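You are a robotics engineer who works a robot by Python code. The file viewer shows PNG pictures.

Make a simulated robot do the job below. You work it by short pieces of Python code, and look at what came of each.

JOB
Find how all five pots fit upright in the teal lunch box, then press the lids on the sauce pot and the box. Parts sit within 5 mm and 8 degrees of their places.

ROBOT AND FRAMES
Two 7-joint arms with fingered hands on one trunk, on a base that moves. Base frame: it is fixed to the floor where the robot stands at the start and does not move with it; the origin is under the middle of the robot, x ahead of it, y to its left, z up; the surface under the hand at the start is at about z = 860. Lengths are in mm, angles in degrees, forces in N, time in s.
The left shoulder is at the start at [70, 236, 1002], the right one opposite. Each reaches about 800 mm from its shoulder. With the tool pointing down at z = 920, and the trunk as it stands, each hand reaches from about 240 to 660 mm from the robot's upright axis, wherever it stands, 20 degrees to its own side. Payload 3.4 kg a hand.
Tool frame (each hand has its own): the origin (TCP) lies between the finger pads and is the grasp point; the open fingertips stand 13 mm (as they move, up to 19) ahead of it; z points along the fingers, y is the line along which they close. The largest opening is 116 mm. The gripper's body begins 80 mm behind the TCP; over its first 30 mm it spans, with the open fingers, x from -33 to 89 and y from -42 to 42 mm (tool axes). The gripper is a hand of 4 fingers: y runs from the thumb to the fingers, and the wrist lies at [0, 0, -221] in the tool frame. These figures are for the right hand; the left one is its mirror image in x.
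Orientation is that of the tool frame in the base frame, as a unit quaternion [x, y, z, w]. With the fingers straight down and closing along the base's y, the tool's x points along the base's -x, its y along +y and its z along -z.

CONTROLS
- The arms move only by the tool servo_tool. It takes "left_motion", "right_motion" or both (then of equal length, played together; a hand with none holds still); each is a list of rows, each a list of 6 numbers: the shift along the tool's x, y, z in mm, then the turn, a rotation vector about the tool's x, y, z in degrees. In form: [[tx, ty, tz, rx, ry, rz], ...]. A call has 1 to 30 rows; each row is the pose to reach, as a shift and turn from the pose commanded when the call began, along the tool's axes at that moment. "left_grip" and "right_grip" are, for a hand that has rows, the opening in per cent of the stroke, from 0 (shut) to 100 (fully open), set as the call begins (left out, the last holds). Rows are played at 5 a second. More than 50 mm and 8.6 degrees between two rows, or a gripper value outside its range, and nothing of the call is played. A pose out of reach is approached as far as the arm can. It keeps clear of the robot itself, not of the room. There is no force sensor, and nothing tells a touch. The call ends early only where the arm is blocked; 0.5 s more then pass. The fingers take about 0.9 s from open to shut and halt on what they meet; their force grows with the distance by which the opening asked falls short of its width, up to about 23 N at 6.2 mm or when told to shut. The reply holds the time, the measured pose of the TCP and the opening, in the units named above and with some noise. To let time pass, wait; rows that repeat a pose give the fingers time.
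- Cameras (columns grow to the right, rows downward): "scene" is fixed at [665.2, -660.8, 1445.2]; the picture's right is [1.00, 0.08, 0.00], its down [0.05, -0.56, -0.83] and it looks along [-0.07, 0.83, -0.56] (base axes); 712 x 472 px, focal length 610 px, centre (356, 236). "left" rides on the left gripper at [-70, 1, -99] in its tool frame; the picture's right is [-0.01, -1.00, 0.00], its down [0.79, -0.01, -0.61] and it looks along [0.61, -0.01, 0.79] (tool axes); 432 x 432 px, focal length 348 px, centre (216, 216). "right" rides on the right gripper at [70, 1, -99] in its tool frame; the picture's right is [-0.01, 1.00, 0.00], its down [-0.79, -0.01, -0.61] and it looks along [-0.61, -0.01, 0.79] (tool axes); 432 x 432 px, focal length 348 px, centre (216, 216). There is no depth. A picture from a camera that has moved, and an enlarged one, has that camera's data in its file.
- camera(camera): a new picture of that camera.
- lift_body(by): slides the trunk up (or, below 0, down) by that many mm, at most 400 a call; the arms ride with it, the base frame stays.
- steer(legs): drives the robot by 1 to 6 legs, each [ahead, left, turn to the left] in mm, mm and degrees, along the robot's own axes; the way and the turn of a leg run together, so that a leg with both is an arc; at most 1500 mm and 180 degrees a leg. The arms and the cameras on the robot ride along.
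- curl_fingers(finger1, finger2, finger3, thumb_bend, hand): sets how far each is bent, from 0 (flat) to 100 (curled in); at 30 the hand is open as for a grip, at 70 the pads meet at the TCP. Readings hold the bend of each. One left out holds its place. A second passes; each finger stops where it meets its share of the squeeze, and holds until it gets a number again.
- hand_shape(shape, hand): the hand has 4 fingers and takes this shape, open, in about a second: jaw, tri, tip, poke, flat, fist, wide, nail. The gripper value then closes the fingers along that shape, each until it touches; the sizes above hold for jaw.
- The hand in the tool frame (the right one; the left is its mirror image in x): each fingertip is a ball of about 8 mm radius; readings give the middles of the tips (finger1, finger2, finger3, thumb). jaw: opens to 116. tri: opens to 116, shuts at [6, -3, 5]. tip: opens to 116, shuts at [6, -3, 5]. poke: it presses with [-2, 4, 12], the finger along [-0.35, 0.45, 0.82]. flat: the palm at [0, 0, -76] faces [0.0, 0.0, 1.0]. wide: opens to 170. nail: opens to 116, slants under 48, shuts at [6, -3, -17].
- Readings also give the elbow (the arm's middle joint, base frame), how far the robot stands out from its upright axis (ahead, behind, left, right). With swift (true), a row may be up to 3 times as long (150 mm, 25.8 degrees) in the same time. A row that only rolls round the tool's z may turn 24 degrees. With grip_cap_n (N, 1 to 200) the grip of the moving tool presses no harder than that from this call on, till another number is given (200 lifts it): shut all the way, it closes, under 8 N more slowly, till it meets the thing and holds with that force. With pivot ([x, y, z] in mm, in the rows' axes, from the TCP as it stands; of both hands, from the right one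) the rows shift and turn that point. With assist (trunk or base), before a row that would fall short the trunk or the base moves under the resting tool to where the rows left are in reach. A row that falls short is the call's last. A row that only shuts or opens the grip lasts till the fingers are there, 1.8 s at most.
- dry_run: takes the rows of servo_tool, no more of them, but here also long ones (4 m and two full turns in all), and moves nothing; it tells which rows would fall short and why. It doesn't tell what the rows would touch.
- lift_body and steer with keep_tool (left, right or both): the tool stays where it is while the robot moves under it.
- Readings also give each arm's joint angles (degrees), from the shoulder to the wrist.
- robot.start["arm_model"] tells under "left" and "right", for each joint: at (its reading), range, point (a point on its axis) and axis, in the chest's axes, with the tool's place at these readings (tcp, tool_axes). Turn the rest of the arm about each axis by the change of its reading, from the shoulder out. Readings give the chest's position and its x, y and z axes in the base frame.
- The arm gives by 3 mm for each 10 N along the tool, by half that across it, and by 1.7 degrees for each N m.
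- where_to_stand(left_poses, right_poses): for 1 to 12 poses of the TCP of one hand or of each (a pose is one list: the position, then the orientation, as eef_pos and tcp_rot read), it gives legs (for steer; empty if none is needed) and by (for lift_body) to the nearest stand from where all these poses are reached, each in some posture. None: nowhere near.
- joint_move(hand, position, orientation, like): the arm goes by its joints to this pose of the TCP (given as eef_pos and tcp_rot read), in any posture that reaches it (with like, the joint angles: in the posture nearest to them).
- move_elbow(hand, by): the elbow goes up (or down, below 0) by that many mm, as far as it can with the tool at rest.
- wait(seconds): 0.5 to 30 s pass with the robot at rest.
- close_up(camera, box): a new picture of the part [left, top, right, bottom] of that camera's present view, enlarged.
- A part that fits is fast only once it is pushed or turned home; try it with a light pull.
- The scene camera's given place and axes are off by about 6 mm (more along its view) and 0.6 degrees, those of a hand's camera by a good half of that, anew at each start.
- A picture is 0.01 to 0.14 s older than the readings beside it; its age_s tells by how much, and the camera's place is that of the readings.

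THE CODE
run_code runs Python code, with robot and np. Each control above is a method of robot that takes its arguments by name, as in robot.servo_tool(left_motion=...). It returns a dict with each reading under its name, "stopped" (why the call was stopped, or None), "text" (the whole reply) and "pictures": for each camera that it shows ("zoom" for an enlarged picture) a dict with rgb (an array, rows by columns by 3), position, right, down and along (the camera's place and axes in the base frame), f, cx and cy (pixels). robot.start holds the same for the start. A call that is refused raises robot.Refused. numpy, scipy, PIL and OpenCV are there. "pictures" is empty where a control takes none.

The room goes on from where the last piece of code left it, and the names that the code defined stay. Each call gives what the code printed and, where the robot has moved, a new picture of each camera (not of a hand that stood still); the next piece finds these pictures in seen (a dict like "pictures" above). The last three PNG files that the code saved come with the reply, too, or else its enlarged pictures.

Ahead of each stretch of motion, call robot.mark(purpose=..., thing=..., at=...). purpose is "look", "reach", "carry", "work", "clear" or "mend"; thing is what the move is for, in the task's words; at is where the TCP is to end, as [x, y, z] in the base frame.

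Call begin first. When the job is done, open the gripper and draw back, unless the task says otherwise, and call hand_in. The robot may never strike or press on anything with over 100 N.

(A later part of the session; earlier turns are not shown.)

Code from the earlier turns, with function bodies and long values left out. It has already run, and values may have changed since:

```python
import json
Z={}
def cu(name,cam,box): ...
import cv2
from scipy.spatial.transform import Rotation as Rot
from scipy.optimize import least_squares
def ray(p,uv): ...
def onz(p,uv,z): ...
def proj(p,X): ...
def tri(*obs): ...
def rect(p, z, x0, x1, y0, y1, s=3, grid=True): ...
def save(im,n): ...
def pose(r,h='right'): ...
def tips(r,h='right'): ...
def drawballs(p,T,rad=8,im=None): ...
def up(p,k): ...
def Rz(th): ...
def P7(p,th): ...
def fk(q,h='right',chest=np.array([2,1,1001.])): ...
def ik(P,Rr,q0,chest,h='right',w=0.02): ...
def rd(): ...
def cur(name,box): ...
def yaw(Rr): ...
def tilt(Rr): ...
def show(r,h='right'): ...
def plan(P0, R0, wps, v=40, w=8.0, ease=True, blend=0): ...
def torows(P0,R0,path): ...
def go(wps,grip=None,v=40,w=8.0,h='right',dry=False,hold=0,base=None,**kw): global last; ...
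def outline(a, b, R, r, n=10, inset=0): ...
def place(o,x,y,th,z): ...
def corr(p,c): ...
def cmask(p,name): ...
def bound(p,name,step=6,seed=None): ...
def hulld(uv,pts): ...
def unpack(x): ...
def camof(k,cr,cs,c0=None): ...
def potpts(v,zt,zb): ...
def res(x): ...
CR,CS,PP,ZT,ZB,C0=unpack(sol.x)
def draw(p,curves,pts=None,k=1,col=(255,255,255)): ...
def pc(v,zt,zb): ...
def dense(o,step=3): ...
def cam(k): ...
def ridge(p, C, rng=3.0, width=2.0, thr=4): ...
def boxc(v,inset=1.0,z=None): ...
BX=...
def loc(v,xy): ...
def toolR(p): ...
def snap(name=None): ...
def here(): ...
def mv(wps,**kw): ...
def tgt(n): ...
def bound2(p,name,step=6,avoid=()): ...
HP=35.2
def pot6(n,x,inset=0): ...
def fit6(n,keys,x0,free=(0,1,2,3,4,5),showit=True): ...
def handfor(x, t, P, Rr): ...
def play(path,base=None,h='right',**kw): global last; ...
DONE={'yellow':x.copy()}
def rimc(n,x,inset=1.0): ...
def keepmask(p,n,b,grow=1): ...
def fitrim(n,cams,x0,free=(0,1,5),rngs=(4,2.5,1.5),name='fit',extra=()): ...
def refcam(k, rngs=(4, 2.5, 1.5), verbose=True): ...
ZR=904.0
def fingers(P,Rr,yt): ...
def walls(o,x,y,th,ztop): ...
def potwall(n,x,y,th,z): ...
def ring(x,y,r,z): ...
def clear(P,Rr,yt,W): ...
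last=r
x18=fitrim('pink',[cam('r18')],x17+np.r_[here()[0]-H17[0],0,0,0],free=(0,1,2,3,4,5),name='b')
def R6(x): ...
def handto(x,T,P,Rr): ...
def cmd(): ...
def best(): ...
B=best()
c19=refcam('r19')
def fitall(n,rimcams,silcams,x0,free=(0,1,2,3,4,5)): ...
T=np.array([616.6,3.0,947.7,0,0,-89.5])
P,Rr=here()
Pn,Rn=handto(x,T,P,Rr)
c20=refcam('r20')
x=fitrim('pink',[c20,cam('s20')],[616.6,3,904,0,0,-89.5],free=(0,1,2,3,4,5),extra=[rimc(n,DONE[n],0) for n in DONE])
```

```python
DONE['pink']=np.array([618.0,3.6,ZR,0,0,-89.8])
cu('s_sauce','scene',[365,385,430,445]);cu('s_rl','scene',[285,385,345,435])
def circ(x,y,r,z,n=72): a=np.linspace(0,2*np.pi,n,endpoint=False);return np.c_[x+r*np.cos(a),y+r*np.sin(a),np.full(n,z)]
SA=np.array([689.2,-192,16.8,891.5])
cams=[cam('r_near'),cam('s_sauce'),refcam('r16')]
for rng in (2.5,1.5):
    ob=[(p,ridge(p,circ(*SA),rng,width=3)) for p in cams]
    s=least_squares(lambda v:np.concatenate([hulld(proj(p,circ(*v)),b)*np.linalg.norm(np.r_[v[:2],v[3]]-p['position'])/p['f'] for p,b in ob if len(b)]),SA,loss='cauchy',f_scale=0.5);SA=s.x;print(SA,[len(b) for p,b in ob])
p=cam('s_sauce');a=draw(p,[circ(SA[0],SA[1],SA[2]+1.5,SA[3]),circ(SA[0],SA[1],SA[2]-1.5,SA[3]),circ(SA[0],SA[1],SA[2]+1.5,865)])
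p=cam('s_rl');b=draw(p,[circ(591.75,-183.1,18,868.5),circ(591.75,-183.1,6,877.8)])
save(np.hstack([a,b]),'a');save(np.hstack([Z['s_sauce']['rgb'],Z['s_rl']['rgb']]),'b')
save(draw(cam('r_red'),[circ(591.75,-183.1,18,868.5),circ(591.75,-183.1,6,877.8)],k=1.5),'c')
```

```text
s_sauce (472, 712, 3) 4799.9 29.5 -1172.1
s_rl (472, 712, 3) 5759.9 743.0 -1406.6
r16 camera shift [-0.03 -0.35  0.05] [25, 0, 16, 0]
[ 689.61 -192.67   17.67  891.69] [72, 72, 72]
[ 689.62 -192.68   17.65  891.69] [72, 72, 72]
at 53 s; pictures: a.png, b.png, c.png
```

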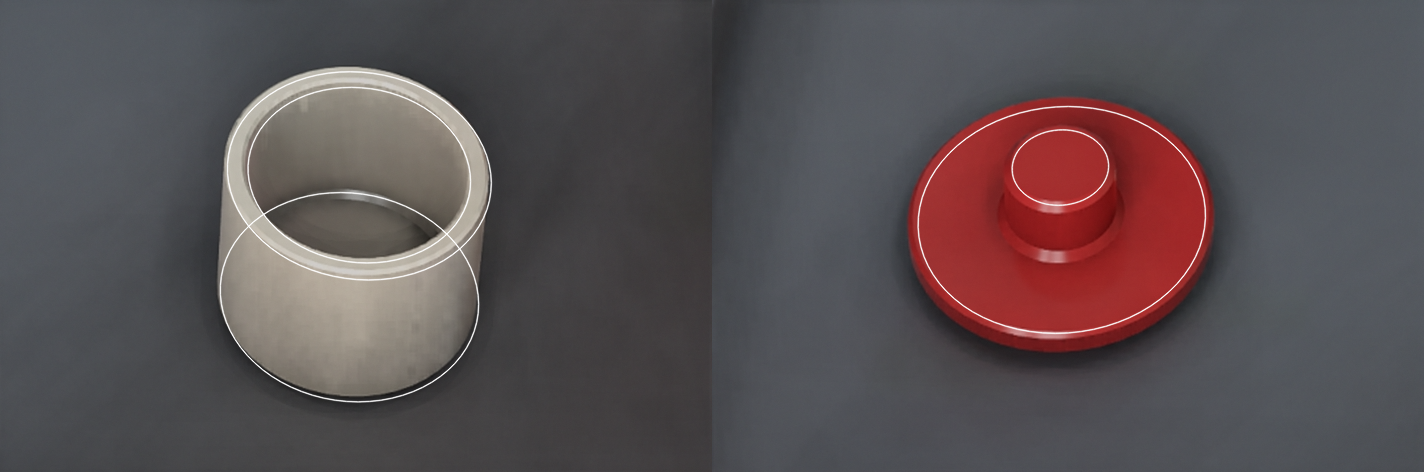

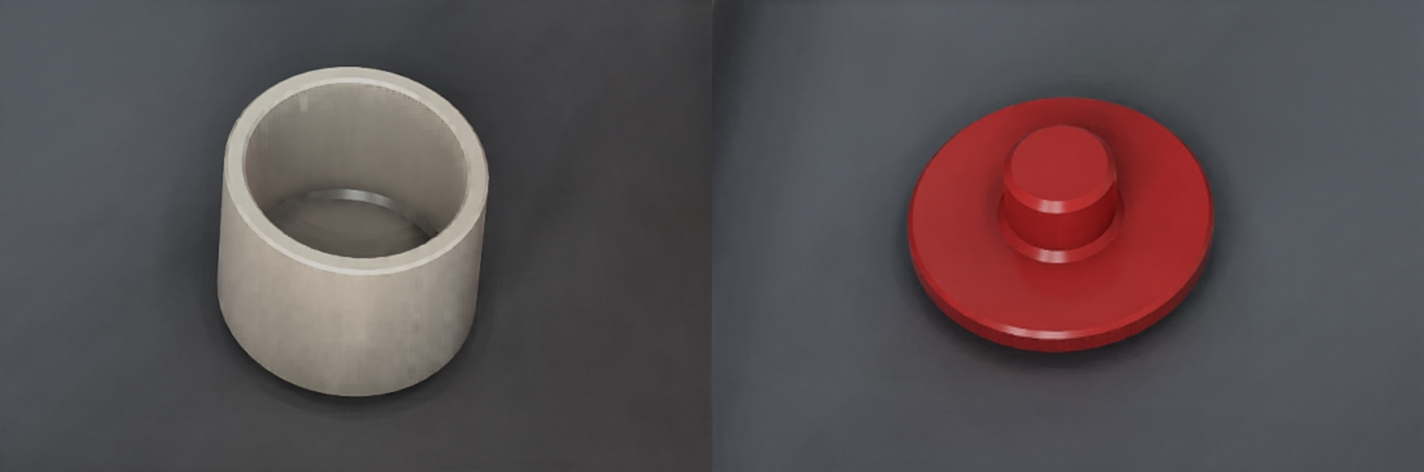

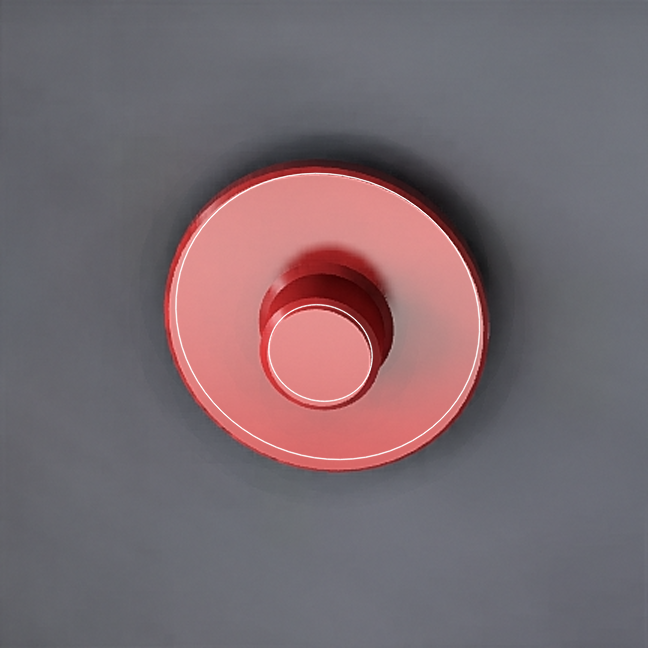

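```python
WB={'box':boxc(BX),**{n:potwall(n,*DONE[n][:2],DONE[n][5],ZR) for n in DONE}}
ST=np.array([639.3,58.3])
def grasp(a,z,th,side,tl=0):
    # hand pose with the tip middle of one pair (side=+1: camera side) at (a,z); tl lifts the idle pair
    Rr=Rz(th)*Rot.from_euler('y',-side*tl,degrees=True)
    return np.r_[a,z]-Rr.apply([19*side,0,4.5]),Rr
for th,tl in ((174,0),(178,0),(176,12)):
    u=np.array([np.cos(np.radians(th-90)),np.sin(np.radians(th-90))])
    P,Rr=grasp(ST+17.65*u,887.5,th,1,tl);print(th,tl,P,P+Rr.apply([-19,0,4.5]))
    for y in (7,13): clear(P,Rr,y,{**WB,'sauce':ring(*ST,17.65,895)})
th=174;u=np.array([np.cos(np.radians(th-90)),np.sin(np.radians(th-90))])
P,Rr=grasp(SA[:2]+17.65*u,884.2,th,1);print('pick',P)
clear(P,Rr,14,{'sauce':ring(*SA),'orange':potwall('orange',*PP['orange'][:3],ZT)})
```

```text
174 0 [622.25  77.84 892.  ] [603.35  79.83 887.5 ]
    box [54.3 17.8 22.7 39. ]
    yellow [10.7  5.4  1.4 15.2]
    green [11.  48.8 49.  11.8]
    pink [ 4.8  7.9 41.2 37.1]
    sauce [-2.2 10.9 18.4 -2.2]
    box [54.3 17.4 23.3 36.2]
    yellow [10.2  2.7  0.9 16. ]
    green [11.6 49.4 50.  14.4]
    pink [ 2.   5.3 47.2 43.1]
    sauce [ 3.8 10.7 22.   3.8]
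178 0 [620.93  76.6  892.  ] [601.94  77.27 887.5 ]
    box [55.6 18.2 20.4 38.7]
    yellow [11.   3.4  4.3 13.4]
    green [11.4 49.3 50.3 13.4]
    pink [ 4.7  5.8 38.7 37.3]
    sauce [-2.2 10.8 18.4 -2.2]
    box [55.8 18.1 20.6 35.9]
    yellow [10.8  0.5  4.1 13.7]
    green [11.6 49.5 51.5 16.2]
    pink [ 2.   3.1 44.7 43.2]
    sauce [ 3.8 10.7 22.   3.8]
176 12 [622.92  77.14 895.85] [603.45  78.5  895.4 ]
    box [51.5 21.4 22.5 39.1]
    yellow [13.1  3.6  0.7 14.4]
    green [ 7.6 45.5 47.9 12.6]
    pink [ 4.  11.3 39.9 37.2]
    sauce [-2.2 10.2 17.8 -2.2]
    box [51.9 20.9 23.  36.3]
    yellow [12.5  4.1  0.3 14.9]
    green [ 8.  45.8 49.5 15.3]
    pink [ 1.4  8.4 45.9 43.2]
    sauce [ 3.1  9.8 21.3  3.8]
pick [ 672.57 -173.14  888.7 ]
    sauce [ 3.4 10.8 22.6  4.8]
at 53 s; pictures: none, as the robot has not moved
```

```python
P,Rr=here()
robot.mark(purpose='clear',thing='pink pot',at=[657,35,940])
r=play([(P,Rr),(P,Rr),(P+[0,0,6],Rr),(P+[0,0,24],Rr),(P+[0,-2,46],Rr)],right_grip=11)
snap('r21')
th=176;u=np.array([np.cos(np.radians(th-90)),np.sin(np.radians(th-90))])
G,Rg=grasp(SA[:2]+17.65*u,884.0,th,1)
robot.mark(purpose='reach',thing='sauce pot',at=G.round(1).tolist())
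r=go([((662,-40,950),178),((G[0],G[1]+15,935),th),((G[0],G[1],915),th)],base=best(),v=40)
B=best();snap('r22');cu('s22','scene',[305,215,435,335])
def fitring(cams,x0,free=(0,1),rngs=(4,2.5,1.5),name='fit',r=17.65):
    x=np.array(x0,float);free=list(free)
    def C(z): return Rot.from_rotvec([z[3],z[4],0],degrees=True).apply(circ(0,0,r,0))+z[:3]
    def white(p,b):
        if not len(b): return b
        hsv=cv2.cvtColor(np.ascontiguousarray(p['rgb']),cv2.COLOR_RGB2HSV);return b[hsv[b[:,1].astype(int),b[:,0].astype(int),1]<70]
    for rng in rngs:
        ob=[(p,white(p,ridge(p,C(x),rng,width=3))) for p in cams];xs=x.copy()
        def f(y):
            z=xs.copy();z[free]=y
            return np.concatenate([hulld(proj(p,C(z)),b)*np.linalg.norm(z[:3]-p['position'])/p['f'] for p,b in ob if len(b)]+[(y-np.array(x0)[free])*0.1])
        x[free]=least_squares(f,x[free],loss='cauchy',f_scale=0.5).x
    print('sauce',x,[len(b) for p,b in ob])
    if name:
        ims=[draw(p,[C(x)],b) for p,b in ob]
        save(np.hstack([cv2.resize(i,(int(i.shape[1]*700/i.shape[0]),700),interpolation=cv2.INTER_CUBIC) for i in ims]),name)
    return x
xs=fitring([cam('r22')],[SA[0],SA[1],SA[3],0,0])
c21=refcam('r21')
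for n in DONE: fitrim(n,[c21,cam('s22')],DONE[n],name=None)
```

```text
stop None t 55.2 P [655.9  33.8 941.8] yaw 179.5 tilt [-1.51 -3.43] gap 12.7 q [106.2, 25.6, -112.5, 110.9, -80.4, 74.4, -9.0]
   tips [[18.0, 14.4, 5.3], [-18.9, 15.4, 4.8], [-18.2, -14.0, 4.8], [19.2, -15.4, 4.7]] [66.0, 65.0, 66.0, 66.0]
   by camera [657.63  34.27 942.01] yaw 179.55 [-1.54 -3.37]
   cam [657.63  34.27 942.01] read [655.9  33.8 941.8] cmd [657.11  34.39 942.38]
stop None t 57.8 P [ 672.7 -173.8  916.4] yaw 176.3 tilt [ 0.23 -0.12] gap 12.7 q [107.3, 66.8, -121.3, 119.2, -91.9, 73.3, -35.5]
   tips [[19.2, 14.6, 5.1], [-18.9, 15.4, 4.8], [-18.2, -14.0, 4.8], [19.2, -15.4, 4.7]] [66.0, 65.0, 66.0, 66.0]
   cam [ 675.46 -174.62  915.67] read [ 672.7 -173.8  916.4] cmd [ 671.67 -173.58  915.85]
s22 (472, 712, 3) 2399.9 300.9 82.6
sauce [ 690.61 -193.05  891.69    0.      0.  ] [57]
r21 camera shift [-0.63  0.22 -0.99] [87, 47, 92, 86]
yellow [596.93  97.39 904.     0.     0.   181.32] [46, 18] med 0.18
green [681.77  22.71 904.     0.     0.     0.19] [93, 0] med 0.15
pink [618.04   3.6  904.     0.     0.   -90.02] [86, 46] med 0.17
at 58 s; pictures: scene, right, fit.png
```

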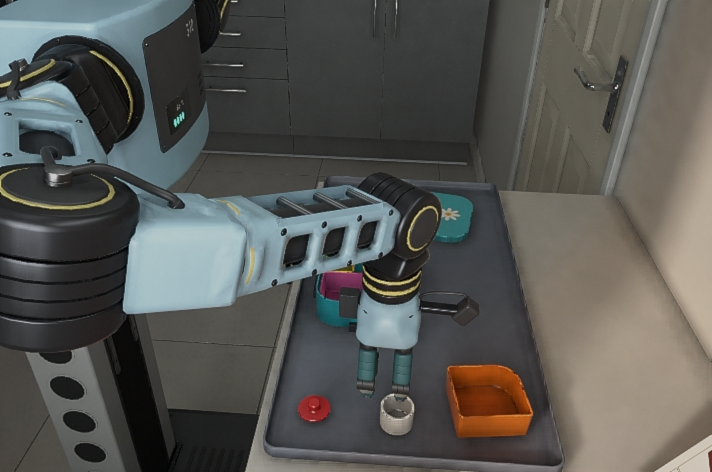

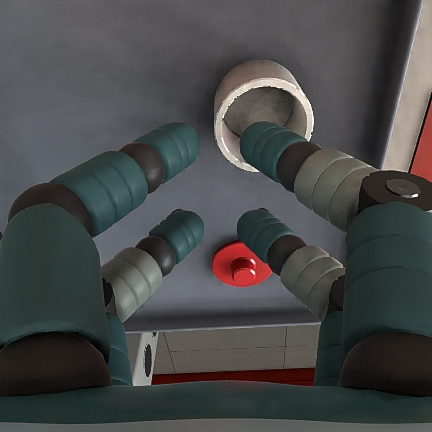

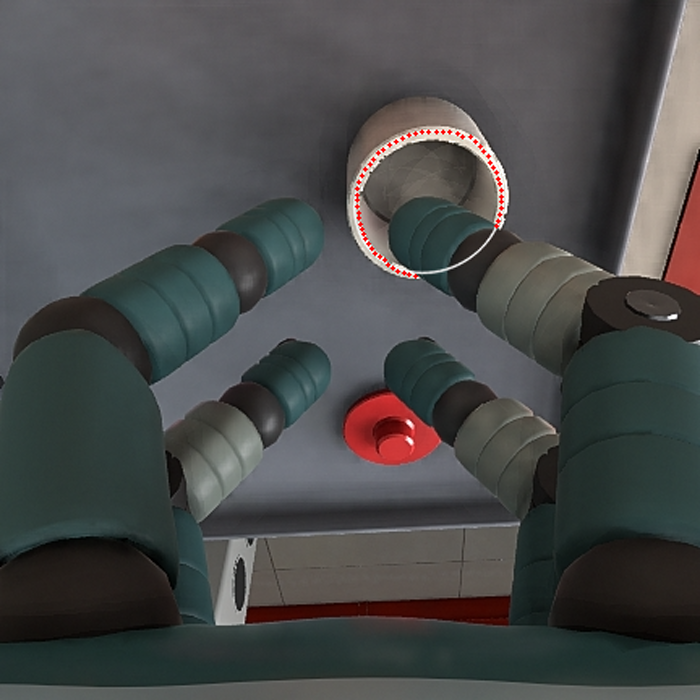

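```python
DONE['green']=np.array([681.75,23.0,ZR,0,0,0.25]);DONE['pink']=np.array([618.0,3.6,ZR,0,0,-90.0])
P,Rr=here()
r=play([(P+[-1.5,0.4,-6],Rg),(P+[-1.9,0.4,-18],Rg),(P+[-1.9,0.4,-27.5],Rg)])
r=robot.servo_tool(right_motion=[[0,0,0,0,0,0]],right_grip=0);last=r;show(r)
cur('r23z',[150,60,380,290]);H23=here()
x23=fitring([cam('r23z')],[*(H23[0][:2]+[17.7,-18.9]),H23[0][2]+3.2,0,0],free=(0,1,2),name='a')
robot.mark(purpose='carry',thing='sauce pot',at=[621.6,77.2,892])
P,Rr=here()
r=play([(P+[0,0,dz],Rr) for dz in (4,12,24,36)])
cur('r24z',[150,60,380,290]);H24=here()
x24=fitring([cam('r24z')],x23+np.r_[H24[0]-H23[0],0,0],free=(0,1,2,3,4),name='b')
print(x23[:3]-H23[0],x24[:3]-H24[0])
cu('s24','scene',[345,340,455,440])
```

```text
stop None t 59.0 P [ 669.8 -173.7  888.9] yaw 175.8 tilt [-0.12 -0.11] gap 12.7 q [104.6, 65.3, -123.7, 118.0, -94.4, 69.2, -34.1]
   tips [[19.2, 14.6, 5.1], [-18.9, 15.4, 4.8], [-18.2, -14.0, 4.8], [19.2, -15.4, 4.7]] [66.0, 65.0, 66.0, 66.0]
   by camera [ 672.48 -173.42  887.29] yaw 175.85 [ 0.01 -0.04]
stop None t 60.3 P [ 669.8 -173.3  888.4] yaw 175.8 tilt [-0.11  0.  ] gap 0.0 q [104.6, 65.2, -123.7, 118.0, -94.5, 69.1, -34.0]
   tips [[18.9, 6.8, 4.4], [-18.7, 4.2, 4.0], [-19.1, -5.1, 2.6], [18.7, -4.2, 2.9]] [71.0, 72.0, 72.0, 72.0]
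sauce [ 690.43 -192.96  893.23    0.      0.  ] [62]
stop None t 61.6 P [ 671.8 -172.4  925.9] yaw 175.8 tilt [-0.11  0.  ] gap 0.0 q [109.2, 67.1, -121.5, 120.0, -90.6, 74.4, -34.9]
   tips [[18.9, 6.8, 4.4], [-18.7, 4.2, 4.0], [-19.1, -5.1, 2.6], [18.7, -4.2, 2.9]] [71.0, 72.0, 72.0, 72.0]
   by camera [ 672.19 -173.05  923.99] yaw 175.81 [ 0.01 -0.03]
sauce [ 690.18 -192.94  930.97    0.18    1.49] [61]
[ 17.93 -19.94   6.46] [ 18.   -19.89   6.99]
s24 (472, 712, 3) 2879.9 148.3 -490.9
at 62 s; pictures: scene, right, a.png, b.png
```

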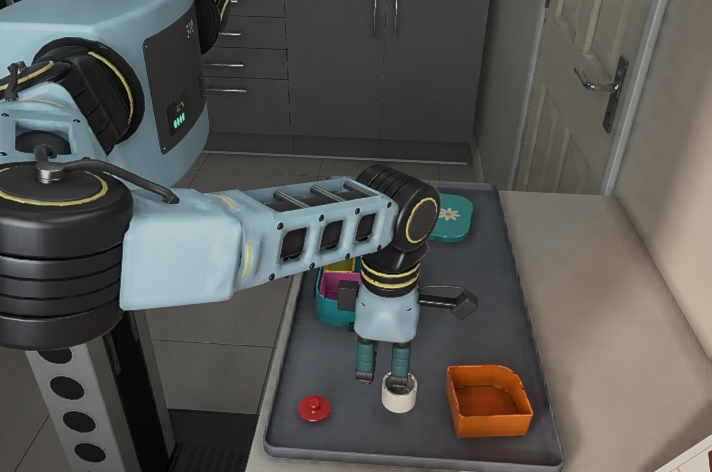

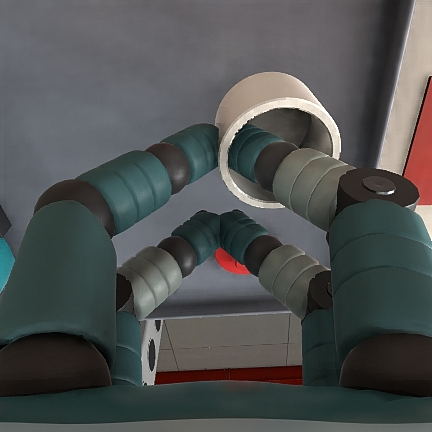

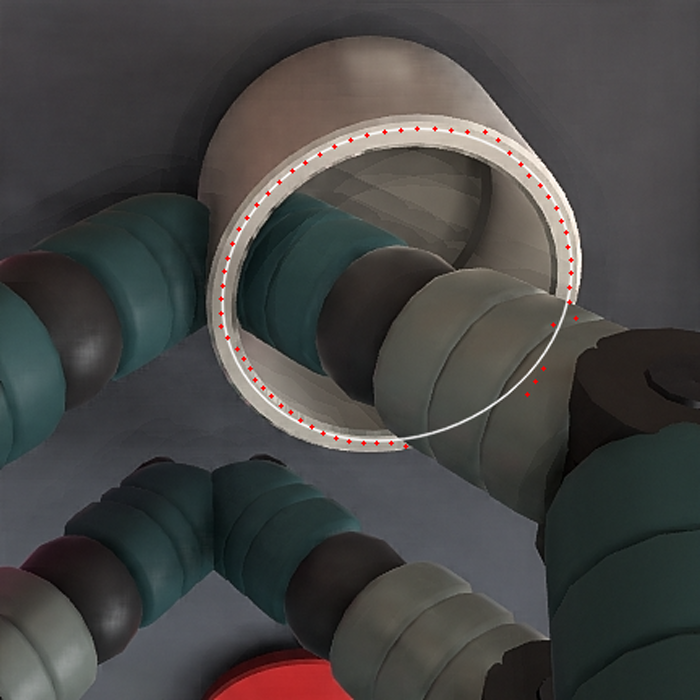

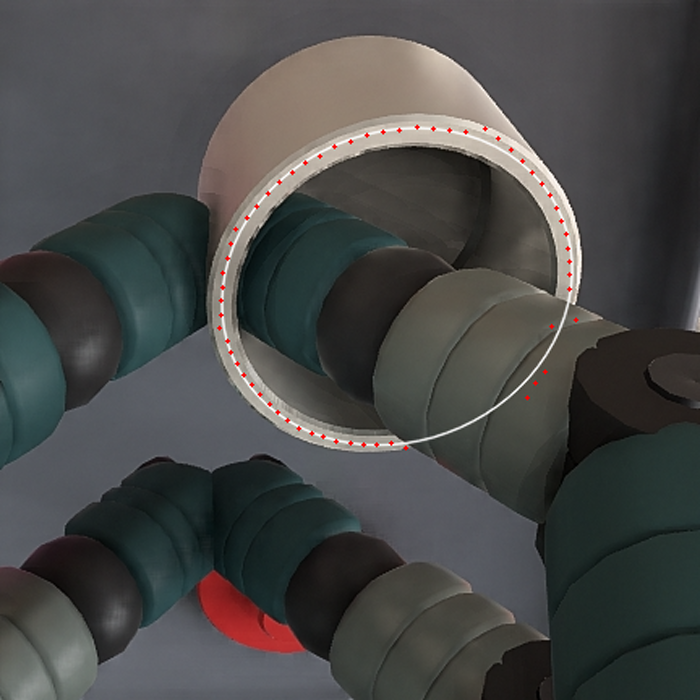

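```python
B=best()
r=go([((668,-140,948),176),((628,55,950),176),((622,78.3,936),176)],base=B,v=38)
B=best();snap('r25');cu('s25','scene',[320,215,430,315]);c25=refcam('r25')
P,Rr=here()
x=fitring([cam('s25')],[639.3,58.3,B[0][2]+3.5,0,0],name=None)
x=fitring([c25,cam('s25')],x,free=(0,1,2))
```

```text
cam [ 672.19 -173.05  923.99] read [ 671.8 -172.4  925.9] cmd [ 670.58 -173.33  924.97]
stop None t 64.6 P [620.6  79.9 936.3] yaw 175.8 tilt [-0.12 -0.11] gap 0.0 q [104.7, 20.1, -111.1, 114.7, -83.8, 70.1, 5.1]
   tips [[18.8, 6.3, 4.2], [-18.7, 4.2, 4.0], [-19.1, -5.1, 2.6], [18.7, -4.2, 2.9]] [71.0, 72.0, 72.0, 72.0]
   cam [623.7   78.53 935.35] read [620.6  79.9 936.3] cmd [621.1   78.55 934.92]
s25 (472, 712, 3) 2879.9 266.3 99.1
r25 camera shift [-1.97  1.21 -0.52] [16, 33, 42, 28]
sauce [639.66  60.05 938.87   0.     0.  ] [42]
sauce [640.22  59.75 942.08   0.     0.  ] [60, 43]
at 65 s; pictures: scene, right, fit.png
```

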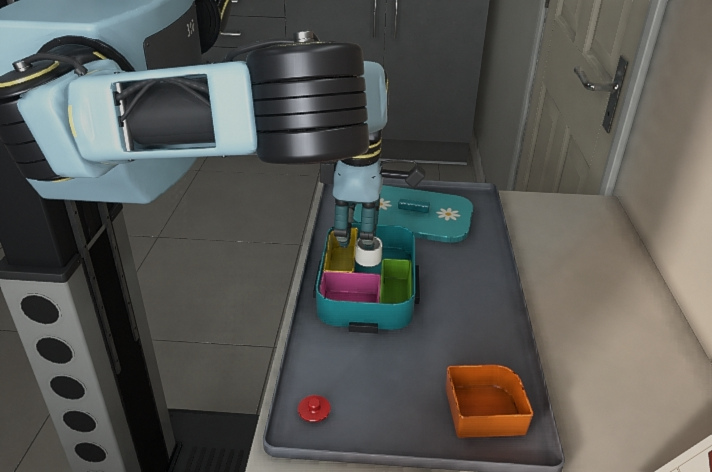

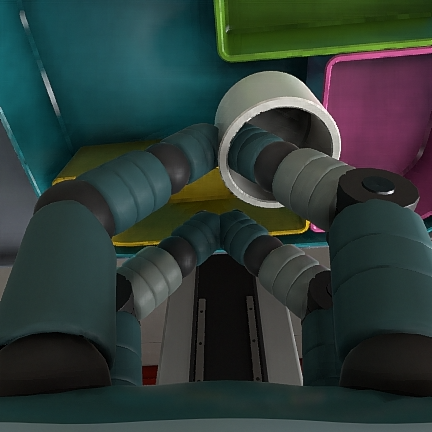

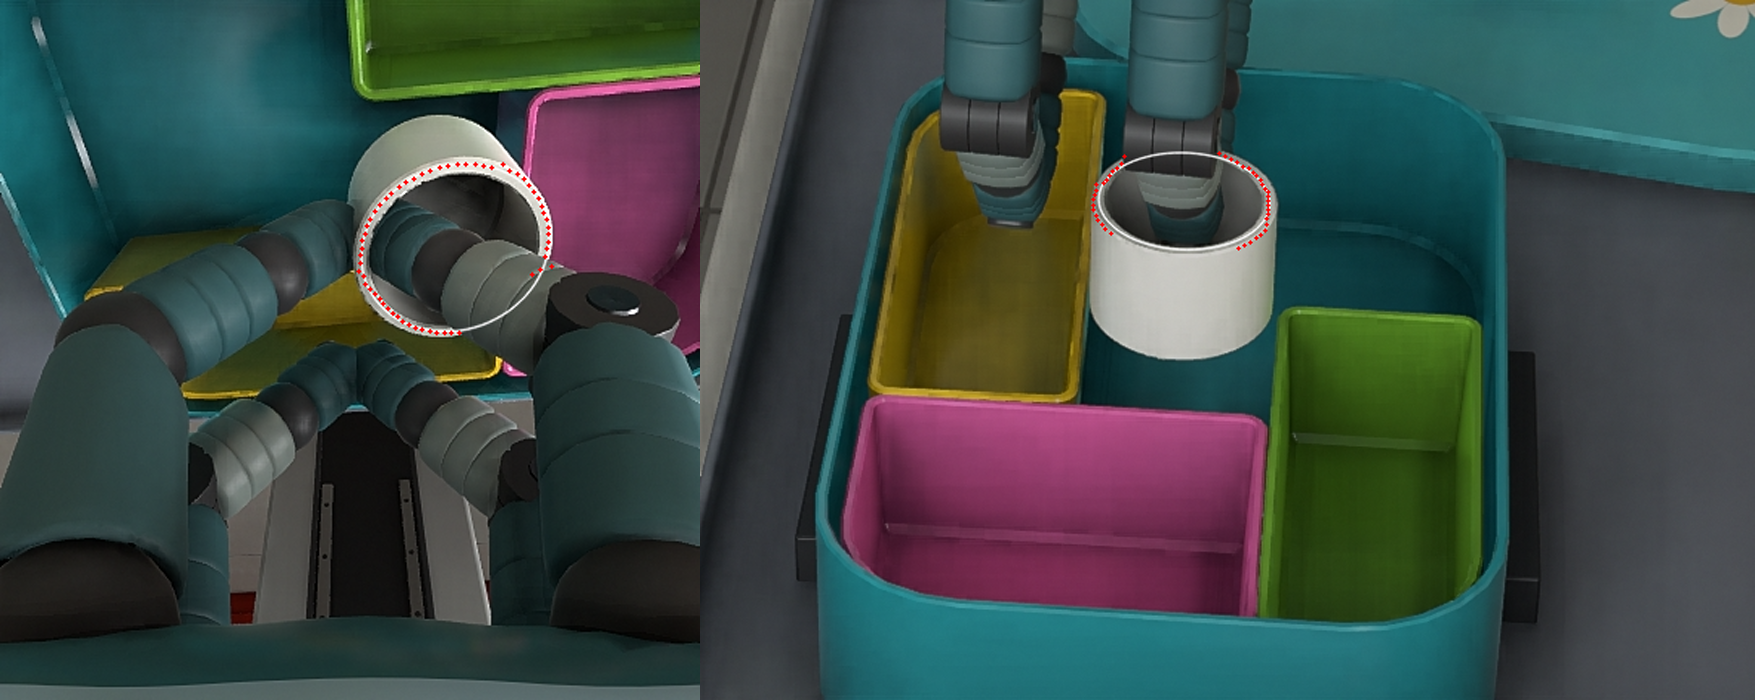

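```python
P,Rr=here();Pn=P+[-0.5,-1.5,0]
r=play([(Pn+[0,0,dz],Rr) for dz in (-2,-7,-13,-21,-31,-39,-44.5)])
B=best();snap('r26');cu('s26','scene',[320,225,430,325]);c26=refcam('r26')
x=fitring([cam('s26')],[639.3,58.3,894.5,0,0],name=None)
x=fitring([c26],[639.3,58.3,894.5,0,0],name=None,r=18.1)
save(draw(cam('s26'),[circ(x[0],x[1],19.15,894.5)]+[rimc(n,DONE[n],0) for n in DONE],k=1.5),'a')
save(draw(c26,[circ(x[0],x[1],19.15,894.5)]+[rimc(n,DONE[n],0) for n in DONE],k=2),'b')
```

```text
stop None t 66.5 P [619.6  76.4 892.1] yaw 175.8 tilt [-0.12 -0.11] gap 0.0 q [100.1, 18.9, -115.4, 113.6, -89.9, 66.1, 6.6]
   tips [[18.8, 6.3, 4.2], [-18.7, 4.2, 4.0], [-19.1, -5.1, 2.6], [18.7, -4.2, 2.9]] [71.0, 72.0, 72.0, 72.0]
   by camera [622.6   74.83 890.64] yaw 175.81 [-0.04 -0.04]
   cam [622.6   74.83 890.64] read [619.6  76.4 892.1] cmd [620.6   76.8  890.92]
s26 (472, 712, 3) 2879.9 266.3 51.9
r26 camera shift [-3.48  1.42 -1.74] [20, 68, 34, 16]
sauce [638.17  60.42 894.5    0.     0.  ] [39]
sauce [636.3   55.92 894.5    0.     0.  ] [51]
at 67 s; pictures: scene, right, a.png, b.png
```

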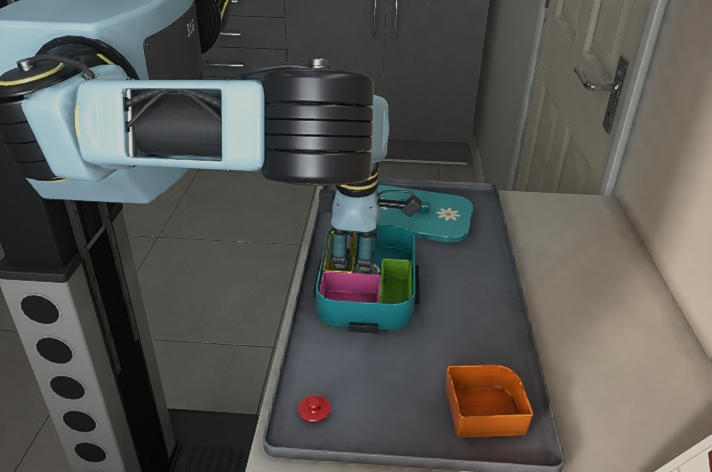

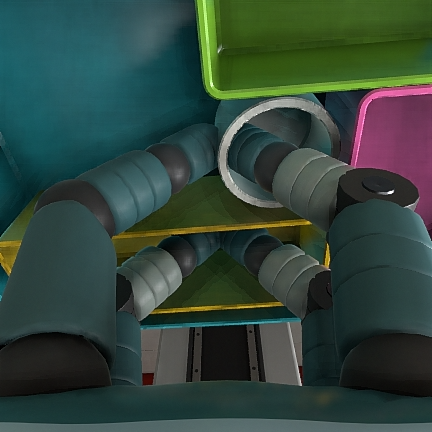

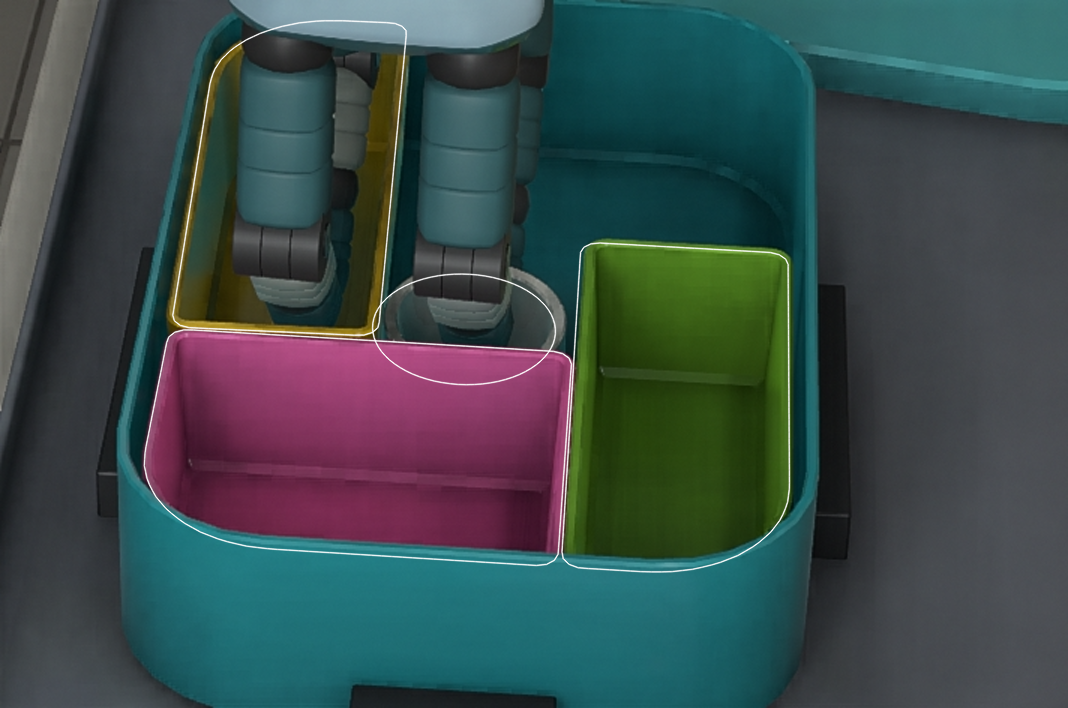

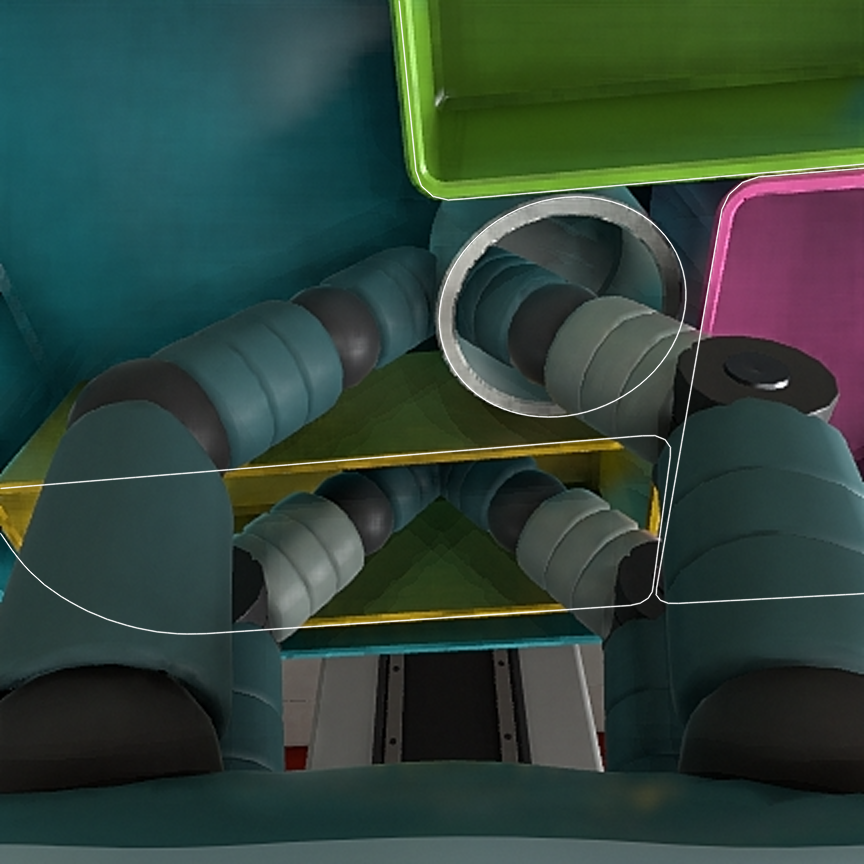

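```python
P,Rr=here()
r=play([(P+[0.8,0.5,-1.6],Rr)])
P,Rr=here()
robot.mark(purpose='clear',thing='sauce pot',at=[621,77,940])
r=play([(P,Rr),(P,Rr),(P+[0,0,6],Rr),(P+[0,0,24],Rr),(P+[0,0,50],Rr)],right_grip=10)
snap('r27');cu('s27','scene',[320,225,430,325]);c27=refcam('r27')
x=fitring([c27,cam('s27')],[639,58,895,0,0],free=(0,1,2),r=17.8)
for n in DONE: fitrim(n,[c27,cam('s27')],DONE[n],name=None)
```

```text
stop None t 67.1 P [621.1  76.8 890.7] yaw 175.8 tilt [-0.12 -0.11] gap 0.0 q [100.0, 18.8, -115.4, 113.3, -89.9, 66.1, 6.5]
   tips [[18.8, 6.3, 4.2], [-18.7, 4.2, 4.0], [-19.1, -5.1, 2.6], [18.7, -4.2, 2.9]] [71.0, 72.0, 72.0, 72.0]
   by camera [622.54  75.56 889.84] yaw 175.88 [ 0.04 -0.1 ]
stop None t 69.4 P [619.9  79.6 941.7] yaw 175.8 tilt [-0.12 -0.11] gap 11.2 q [104.5, 20.6, -110.2, 115.1, -83.8, 71.0, 5.2]
   tips [[18.6, 13.1, 4.3], [-19.2, 13.0, 3.9], [-18.4, -14.3, 4.2], [18.4, -14.1, 5.0]] [66.0, 66.0, 66.0, 66.0]
   by camera [622.33  77.99 939.55] yaw 175.73 [ 0.03 -0.07]
s27 (472, 712, 3) 2879.9 266.3 51.9
r27 camera shift [-1.28  1.61 -1.12] [25, 44, 42, 44]
sauce [638.76  57.8  895.05   0.     0.  ] [57, 46]
yellow [596.71  97.33 904.     0.     0.   180.51] [45, 115] med 0.26
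green [681.87  23.63 904.     0.     0.    -0.27] [43, 109] med 0.27
pink [618.15   3.31 904.     0.     0.   -89.71] [44, 97] med 0.27
at 69 s; pictures: scene, right, fit.png
```

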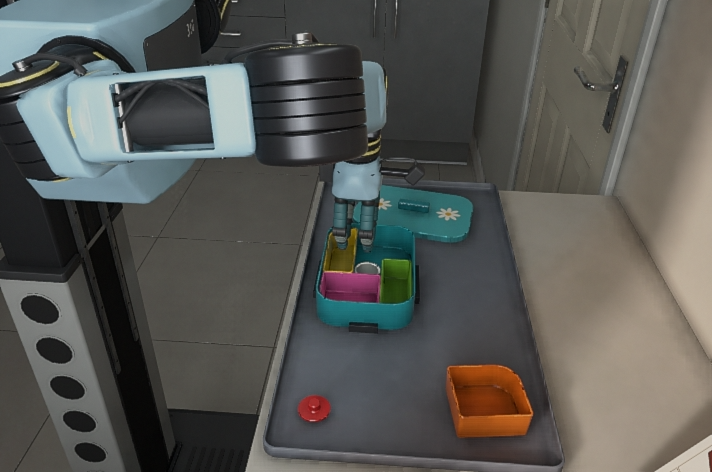

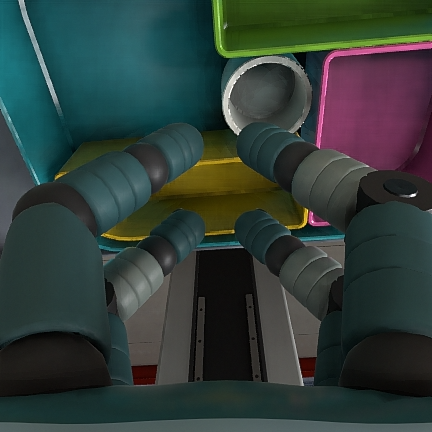

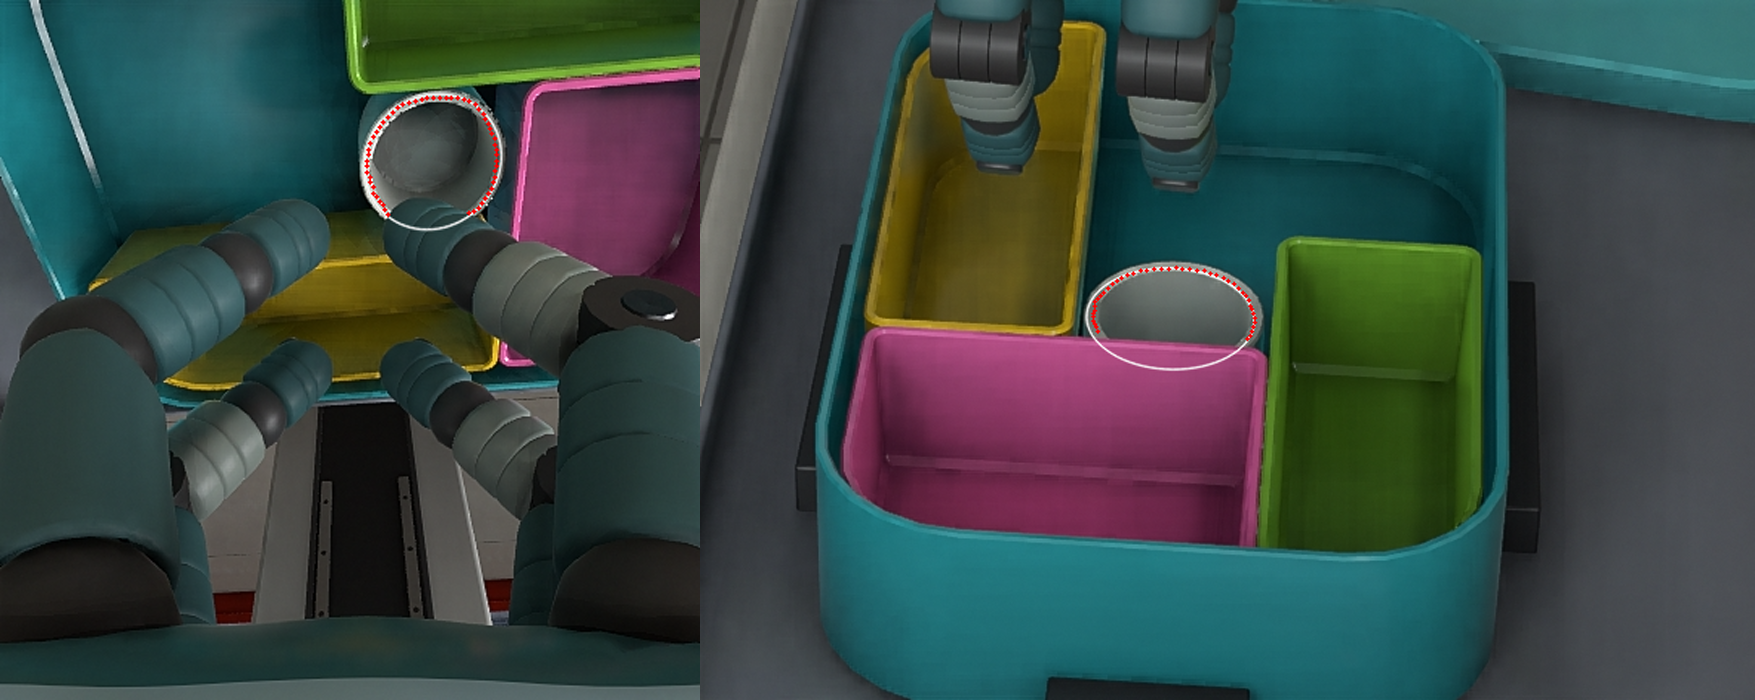

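```python
SAU=np.array([638.8,57.8,895.0])
DONE['yellow']=np.array([596.8,97.4,ZR,0,0,180.9])
v=PP['orange'];a=loc(v,(-v[3]/2+1,21.2));th=90+v[2]
G,Rg=grasp(a,895.2,th,1);print(G)
robot.mark(purpose='reach',thing='orange pot',at=G.round(1).tolist())
r=go([((645,30,952),177),((G[0]-10,G[1]+22,945),th),((G[0],G[1],928),th)],base=best(),v=42,grip=12)
B=best();snap('r28')
x=fitrim('orange',[cam('r28')],[*v[:2],900.8,0,0,v[2]],free=(0,1,5))
```

```text
[ 759.53 -208.3   899.7 ]
   cam [622.33  77.99 939.55] read [619.9  79.6 941.7] cmd [621.1   77.17 938.85]
stop None t 72.5 P [ 758.5 -206.7  925.3] yaw 187.7 tilt [ 0.02 -0.23] gap 13.7 q [104.3, 56.7, -118.2, 95.5, -83.8, 73.3, -61.9]
   tips [[19.1, 14.8, 4.3], [-19.3, 14.7, 4.6], [-18.8, -15.6, 4.7], [18.1, -15.8, 5.0]] [65.0, 65.0, 65.0, 66.0]
   cam [ 761.23 -207.76  924.58] read [ 758.5 -206.7  925.3] cmd [ 761.03 -208.93  927.4 ]
orange [ 793.72 -167.24  900.8     0.      0.     97.92] [61] med 0.13
at 73 s; pictures: scene, right, fit.png
```

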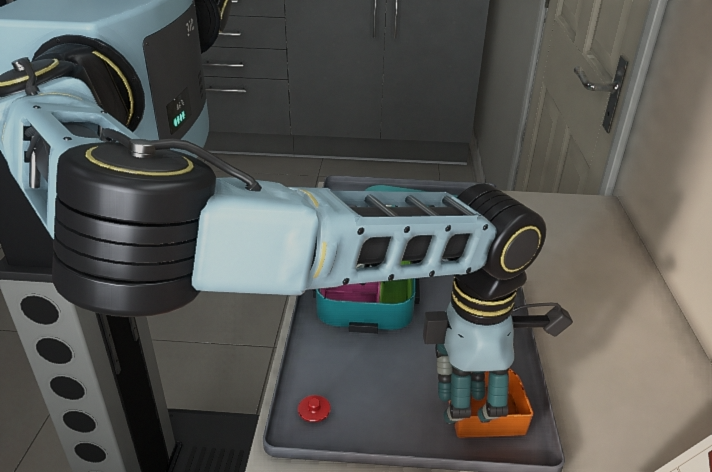

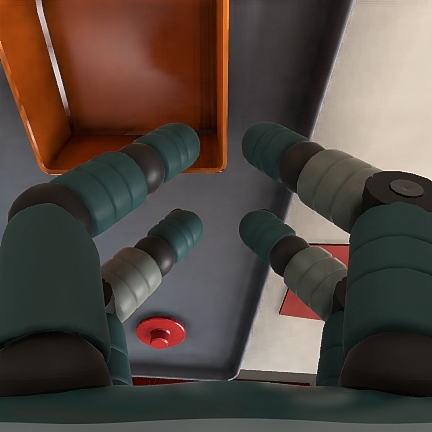

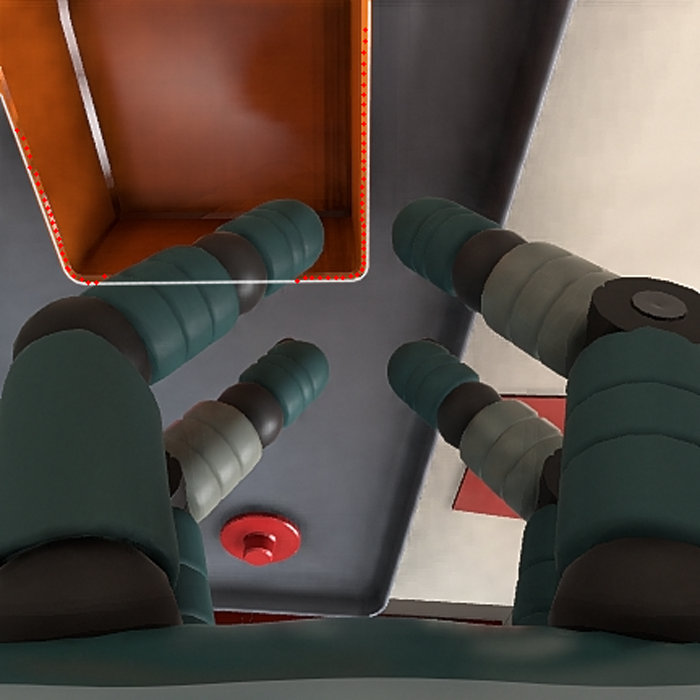

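```python
P,Rr=here()
r=play([(P+[-1.5,-1.8,-6],Rg),(P+[-2,-2.2,-18],Rg),(P+[-2,-2.2,-26],Rg)])
snap('r29');x29=fitrim('orange',[cam('r29')],[*v[:2],900.8,0,0,v[2]],free=(0,1,2,5),name=None);print(x29[:3]-here()[0])
r=robot.servo_tool(right_motion=[[0,0,0,0,0,0]],right_grip=0);last=r;show(r)
snap('r30');H30=here();x30=fitrim('orange',[cam('r30')],x29,free=(0,1,2,5),name='a');print(x30[:3]-H30[0])
robot.mark(purpose='carry',thing='orange pot',at=[622,81,907])
P,Rr=here()
r=play([(P+[0,0,dz],Rr) for dz in (3,9,17,25)])
snap('r31');H31=here();x31=fitrim('orange',[cam('r31')],x30+np.r_[H31[0]-H30[0],0,0,0],free=(0,1,2,3,4,5),name='b');print(x31[:3]-H31[0])
cu('s31','scene',[425,330,545,440]);save(Z['s31']['rgb'],'c')
```

```text
stop None t 73.6 P [ 760.3 -210.4  901.2] yaw 188.1 tilt [-0.25  0.21] gap 13.7 q [101.1, 56.3, -118.7, 94.0, -84.7, 70.3, -62.9]
   tips [[19.1, 14.8, 4.3], [-19.3, 14.7, 4.6], [-18.8, -15.6, 4.7], [18.1, -15.8, 5.0]] [65.0, 65.0, 65.0, 66.0]
   by camera [ 761.01 -210.43  899.88] yaw 188.15 [-0.19  0.28]
orange [ 794.73 -167.4   902.6     0.      0.     97.94] [41] med 0.13
[33.73 43.03  2.73]
stop None t 74.9 P [ 759.9 -210.3  901.1] yaw 188.1 tilt [-0.13  0.22] gap 0.0 q [101.1, 56.3, -118.7, 94.1, -84.7, 70.2, -62.9]
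   tips [[18.3, 8.0, 5.3], [-19.4, 6.1, 4.2], [-18.8, -4.0, 3.8], [17.8, -4.8, 3.8]] [70.0, 71.0, 72.0, 70.0]
orange [ 793.4  -169.68  901.72    0.      0.     98.95] [48] med 0.15
[32.74 40.61  1.88]
stop None t 76.2 P [ 760.1 -209.7  925.6] yaw 188.1 tilt [-0.13  0.22] gap 0.0 q [103.7, 57.6, -117.2, 95.4, -83.7, 73.7, -63.0]
   tips [[18.3, 8.0, 5.3], [-19.4, 6.1, 4.2], [-18.7, -2.6, 4.8], [17.8, -4.8, 3.8]] [70.0, 71.0, 72.0, 70.0]
   by camera [ 760.33 -210.76  926.29] yaw 188.07 [-0.28  0.27]
orange [ 793.7  -170.23  929.48   -1.02   -0.34   99.12] [46] med 0.07
[33.37 40.52  3.19]
s31 (472, 712, 3) 2618.1 -197.5 -403.3
at 76 s; pictures: scene, right, a.png, b.png, c.png
```

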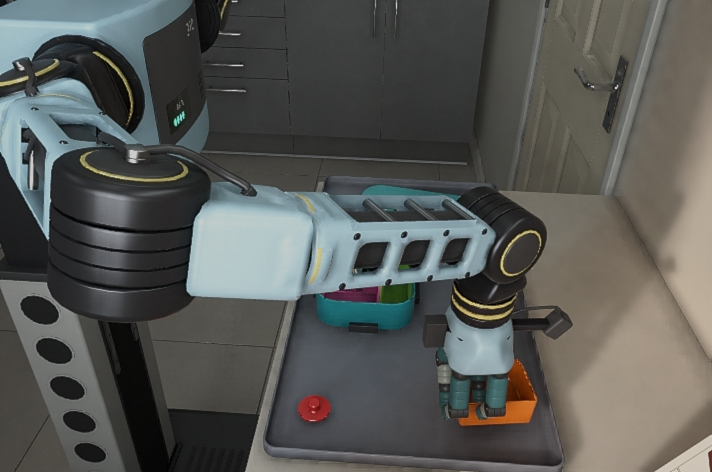

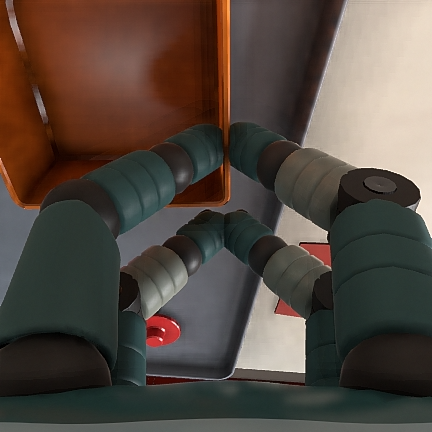

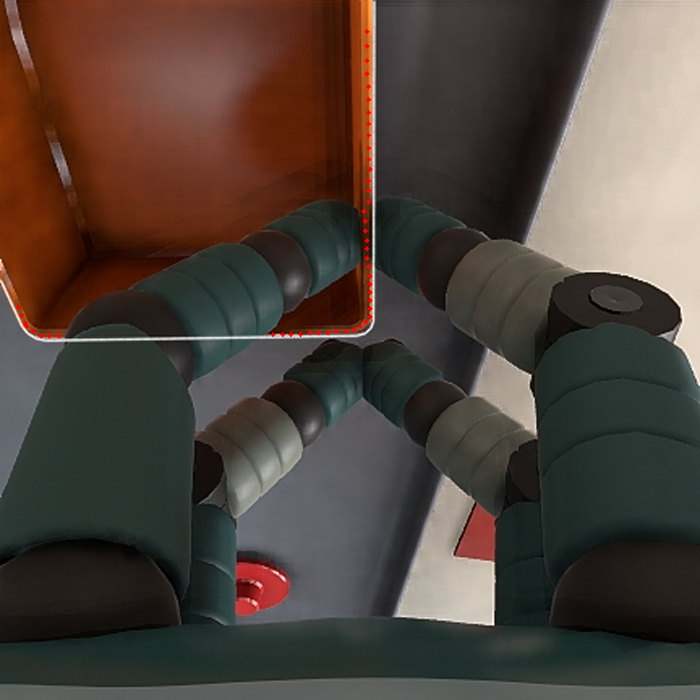

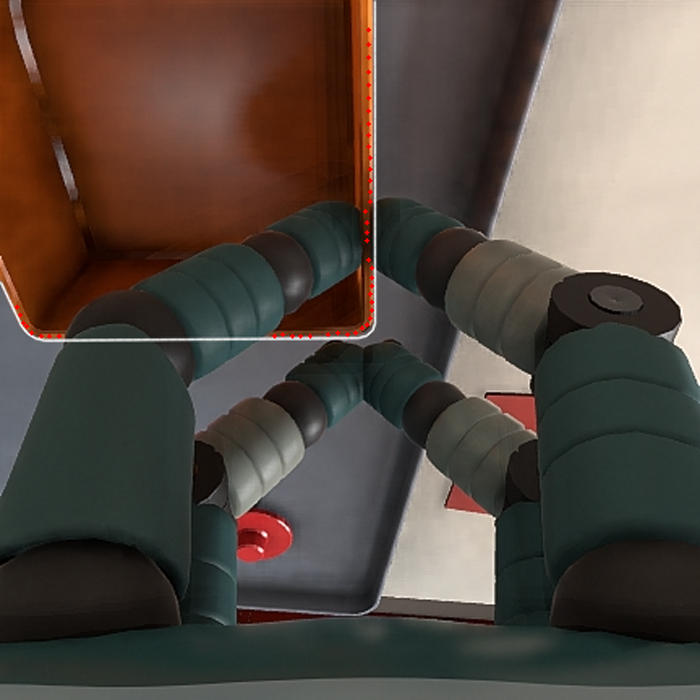

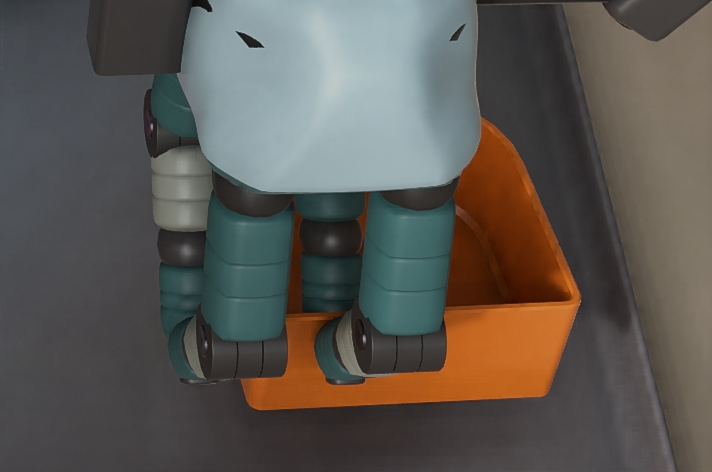

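```python
x=x31.copy();x[2]-=1.2;x[3:5]=[-1.2,0.3]
P,Rr=here();T=np.array([662.3,118.6,951,0,0,90.5]);Pn,Rn=handto(x,T,P,Rr);print(Pn,yaw(Rn),tilt(Rn))
B=best()
r=go([((748,-180,960),Rr),(Pn+[12,-30,14],Rn),(Pn,Rn)],base=B,v=32)
B=best();snap('r32');cu('s32','scene',[310,190,430,300]);c32=refcam('r32')
x=fitrim('orange',[cam('s32')],T,free=(0,1,5),name=None)
x=fitrim('orange',[c32,cam('s32')],x,free=(0,1,2,3,4,5),extra=[rimc(n,DONE[n],0) for n in DONE],name='a')
x32=fitall('orange',[c32,cam('s32')],[cam('s32')],x)
```

```text
[623.26  83.58 947.98] 179.45714037195867 [0.24 1.45]
   cam [ 760.33 -210.76  926.29] read [ 760.1 -209.7  925.6] cmd [ 759.28 -210.29  926.78]
stop None t 79.9 P [623.5  83.9 946.7] yaw 179.4 tilt [0.23 1.14] gap 0.0 q [105.8, 20.6, -109.8, 114.9, -82.4, 70.1, 1.0]
   tips [[19.2, 8.7, 3.9], [-19.4, 6.1, 4.2], [-18.7, -2.6, 4.8], [17.8, -4.8, 3.8]] [70.0, 71.0, 72.0, 70.0]
   cam [625.6   83.64 945.54] read [623.5  83.9 946.7] cmd [622.52  83.77 947.21]
s32 (472, 712, 3) 2618.1 295.9 197.4
r32 camera shift [-2.21  0.79 -0.82] [17, 26, 42, 36]
orange [662.97 112.32 951.     0.     0.    90.17] [113] med 0.17
orange [663.06 120.17 946.41   0.07   1.66  91.01] [46, 113] med 0.21
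orange [663.18 120.2  946.89   0.09   1.81  91.15] bottom centre [662.06 120.26 911.7 ] med 0.29
at 80 s; pictures: scene, right, a.png, fit.png
```

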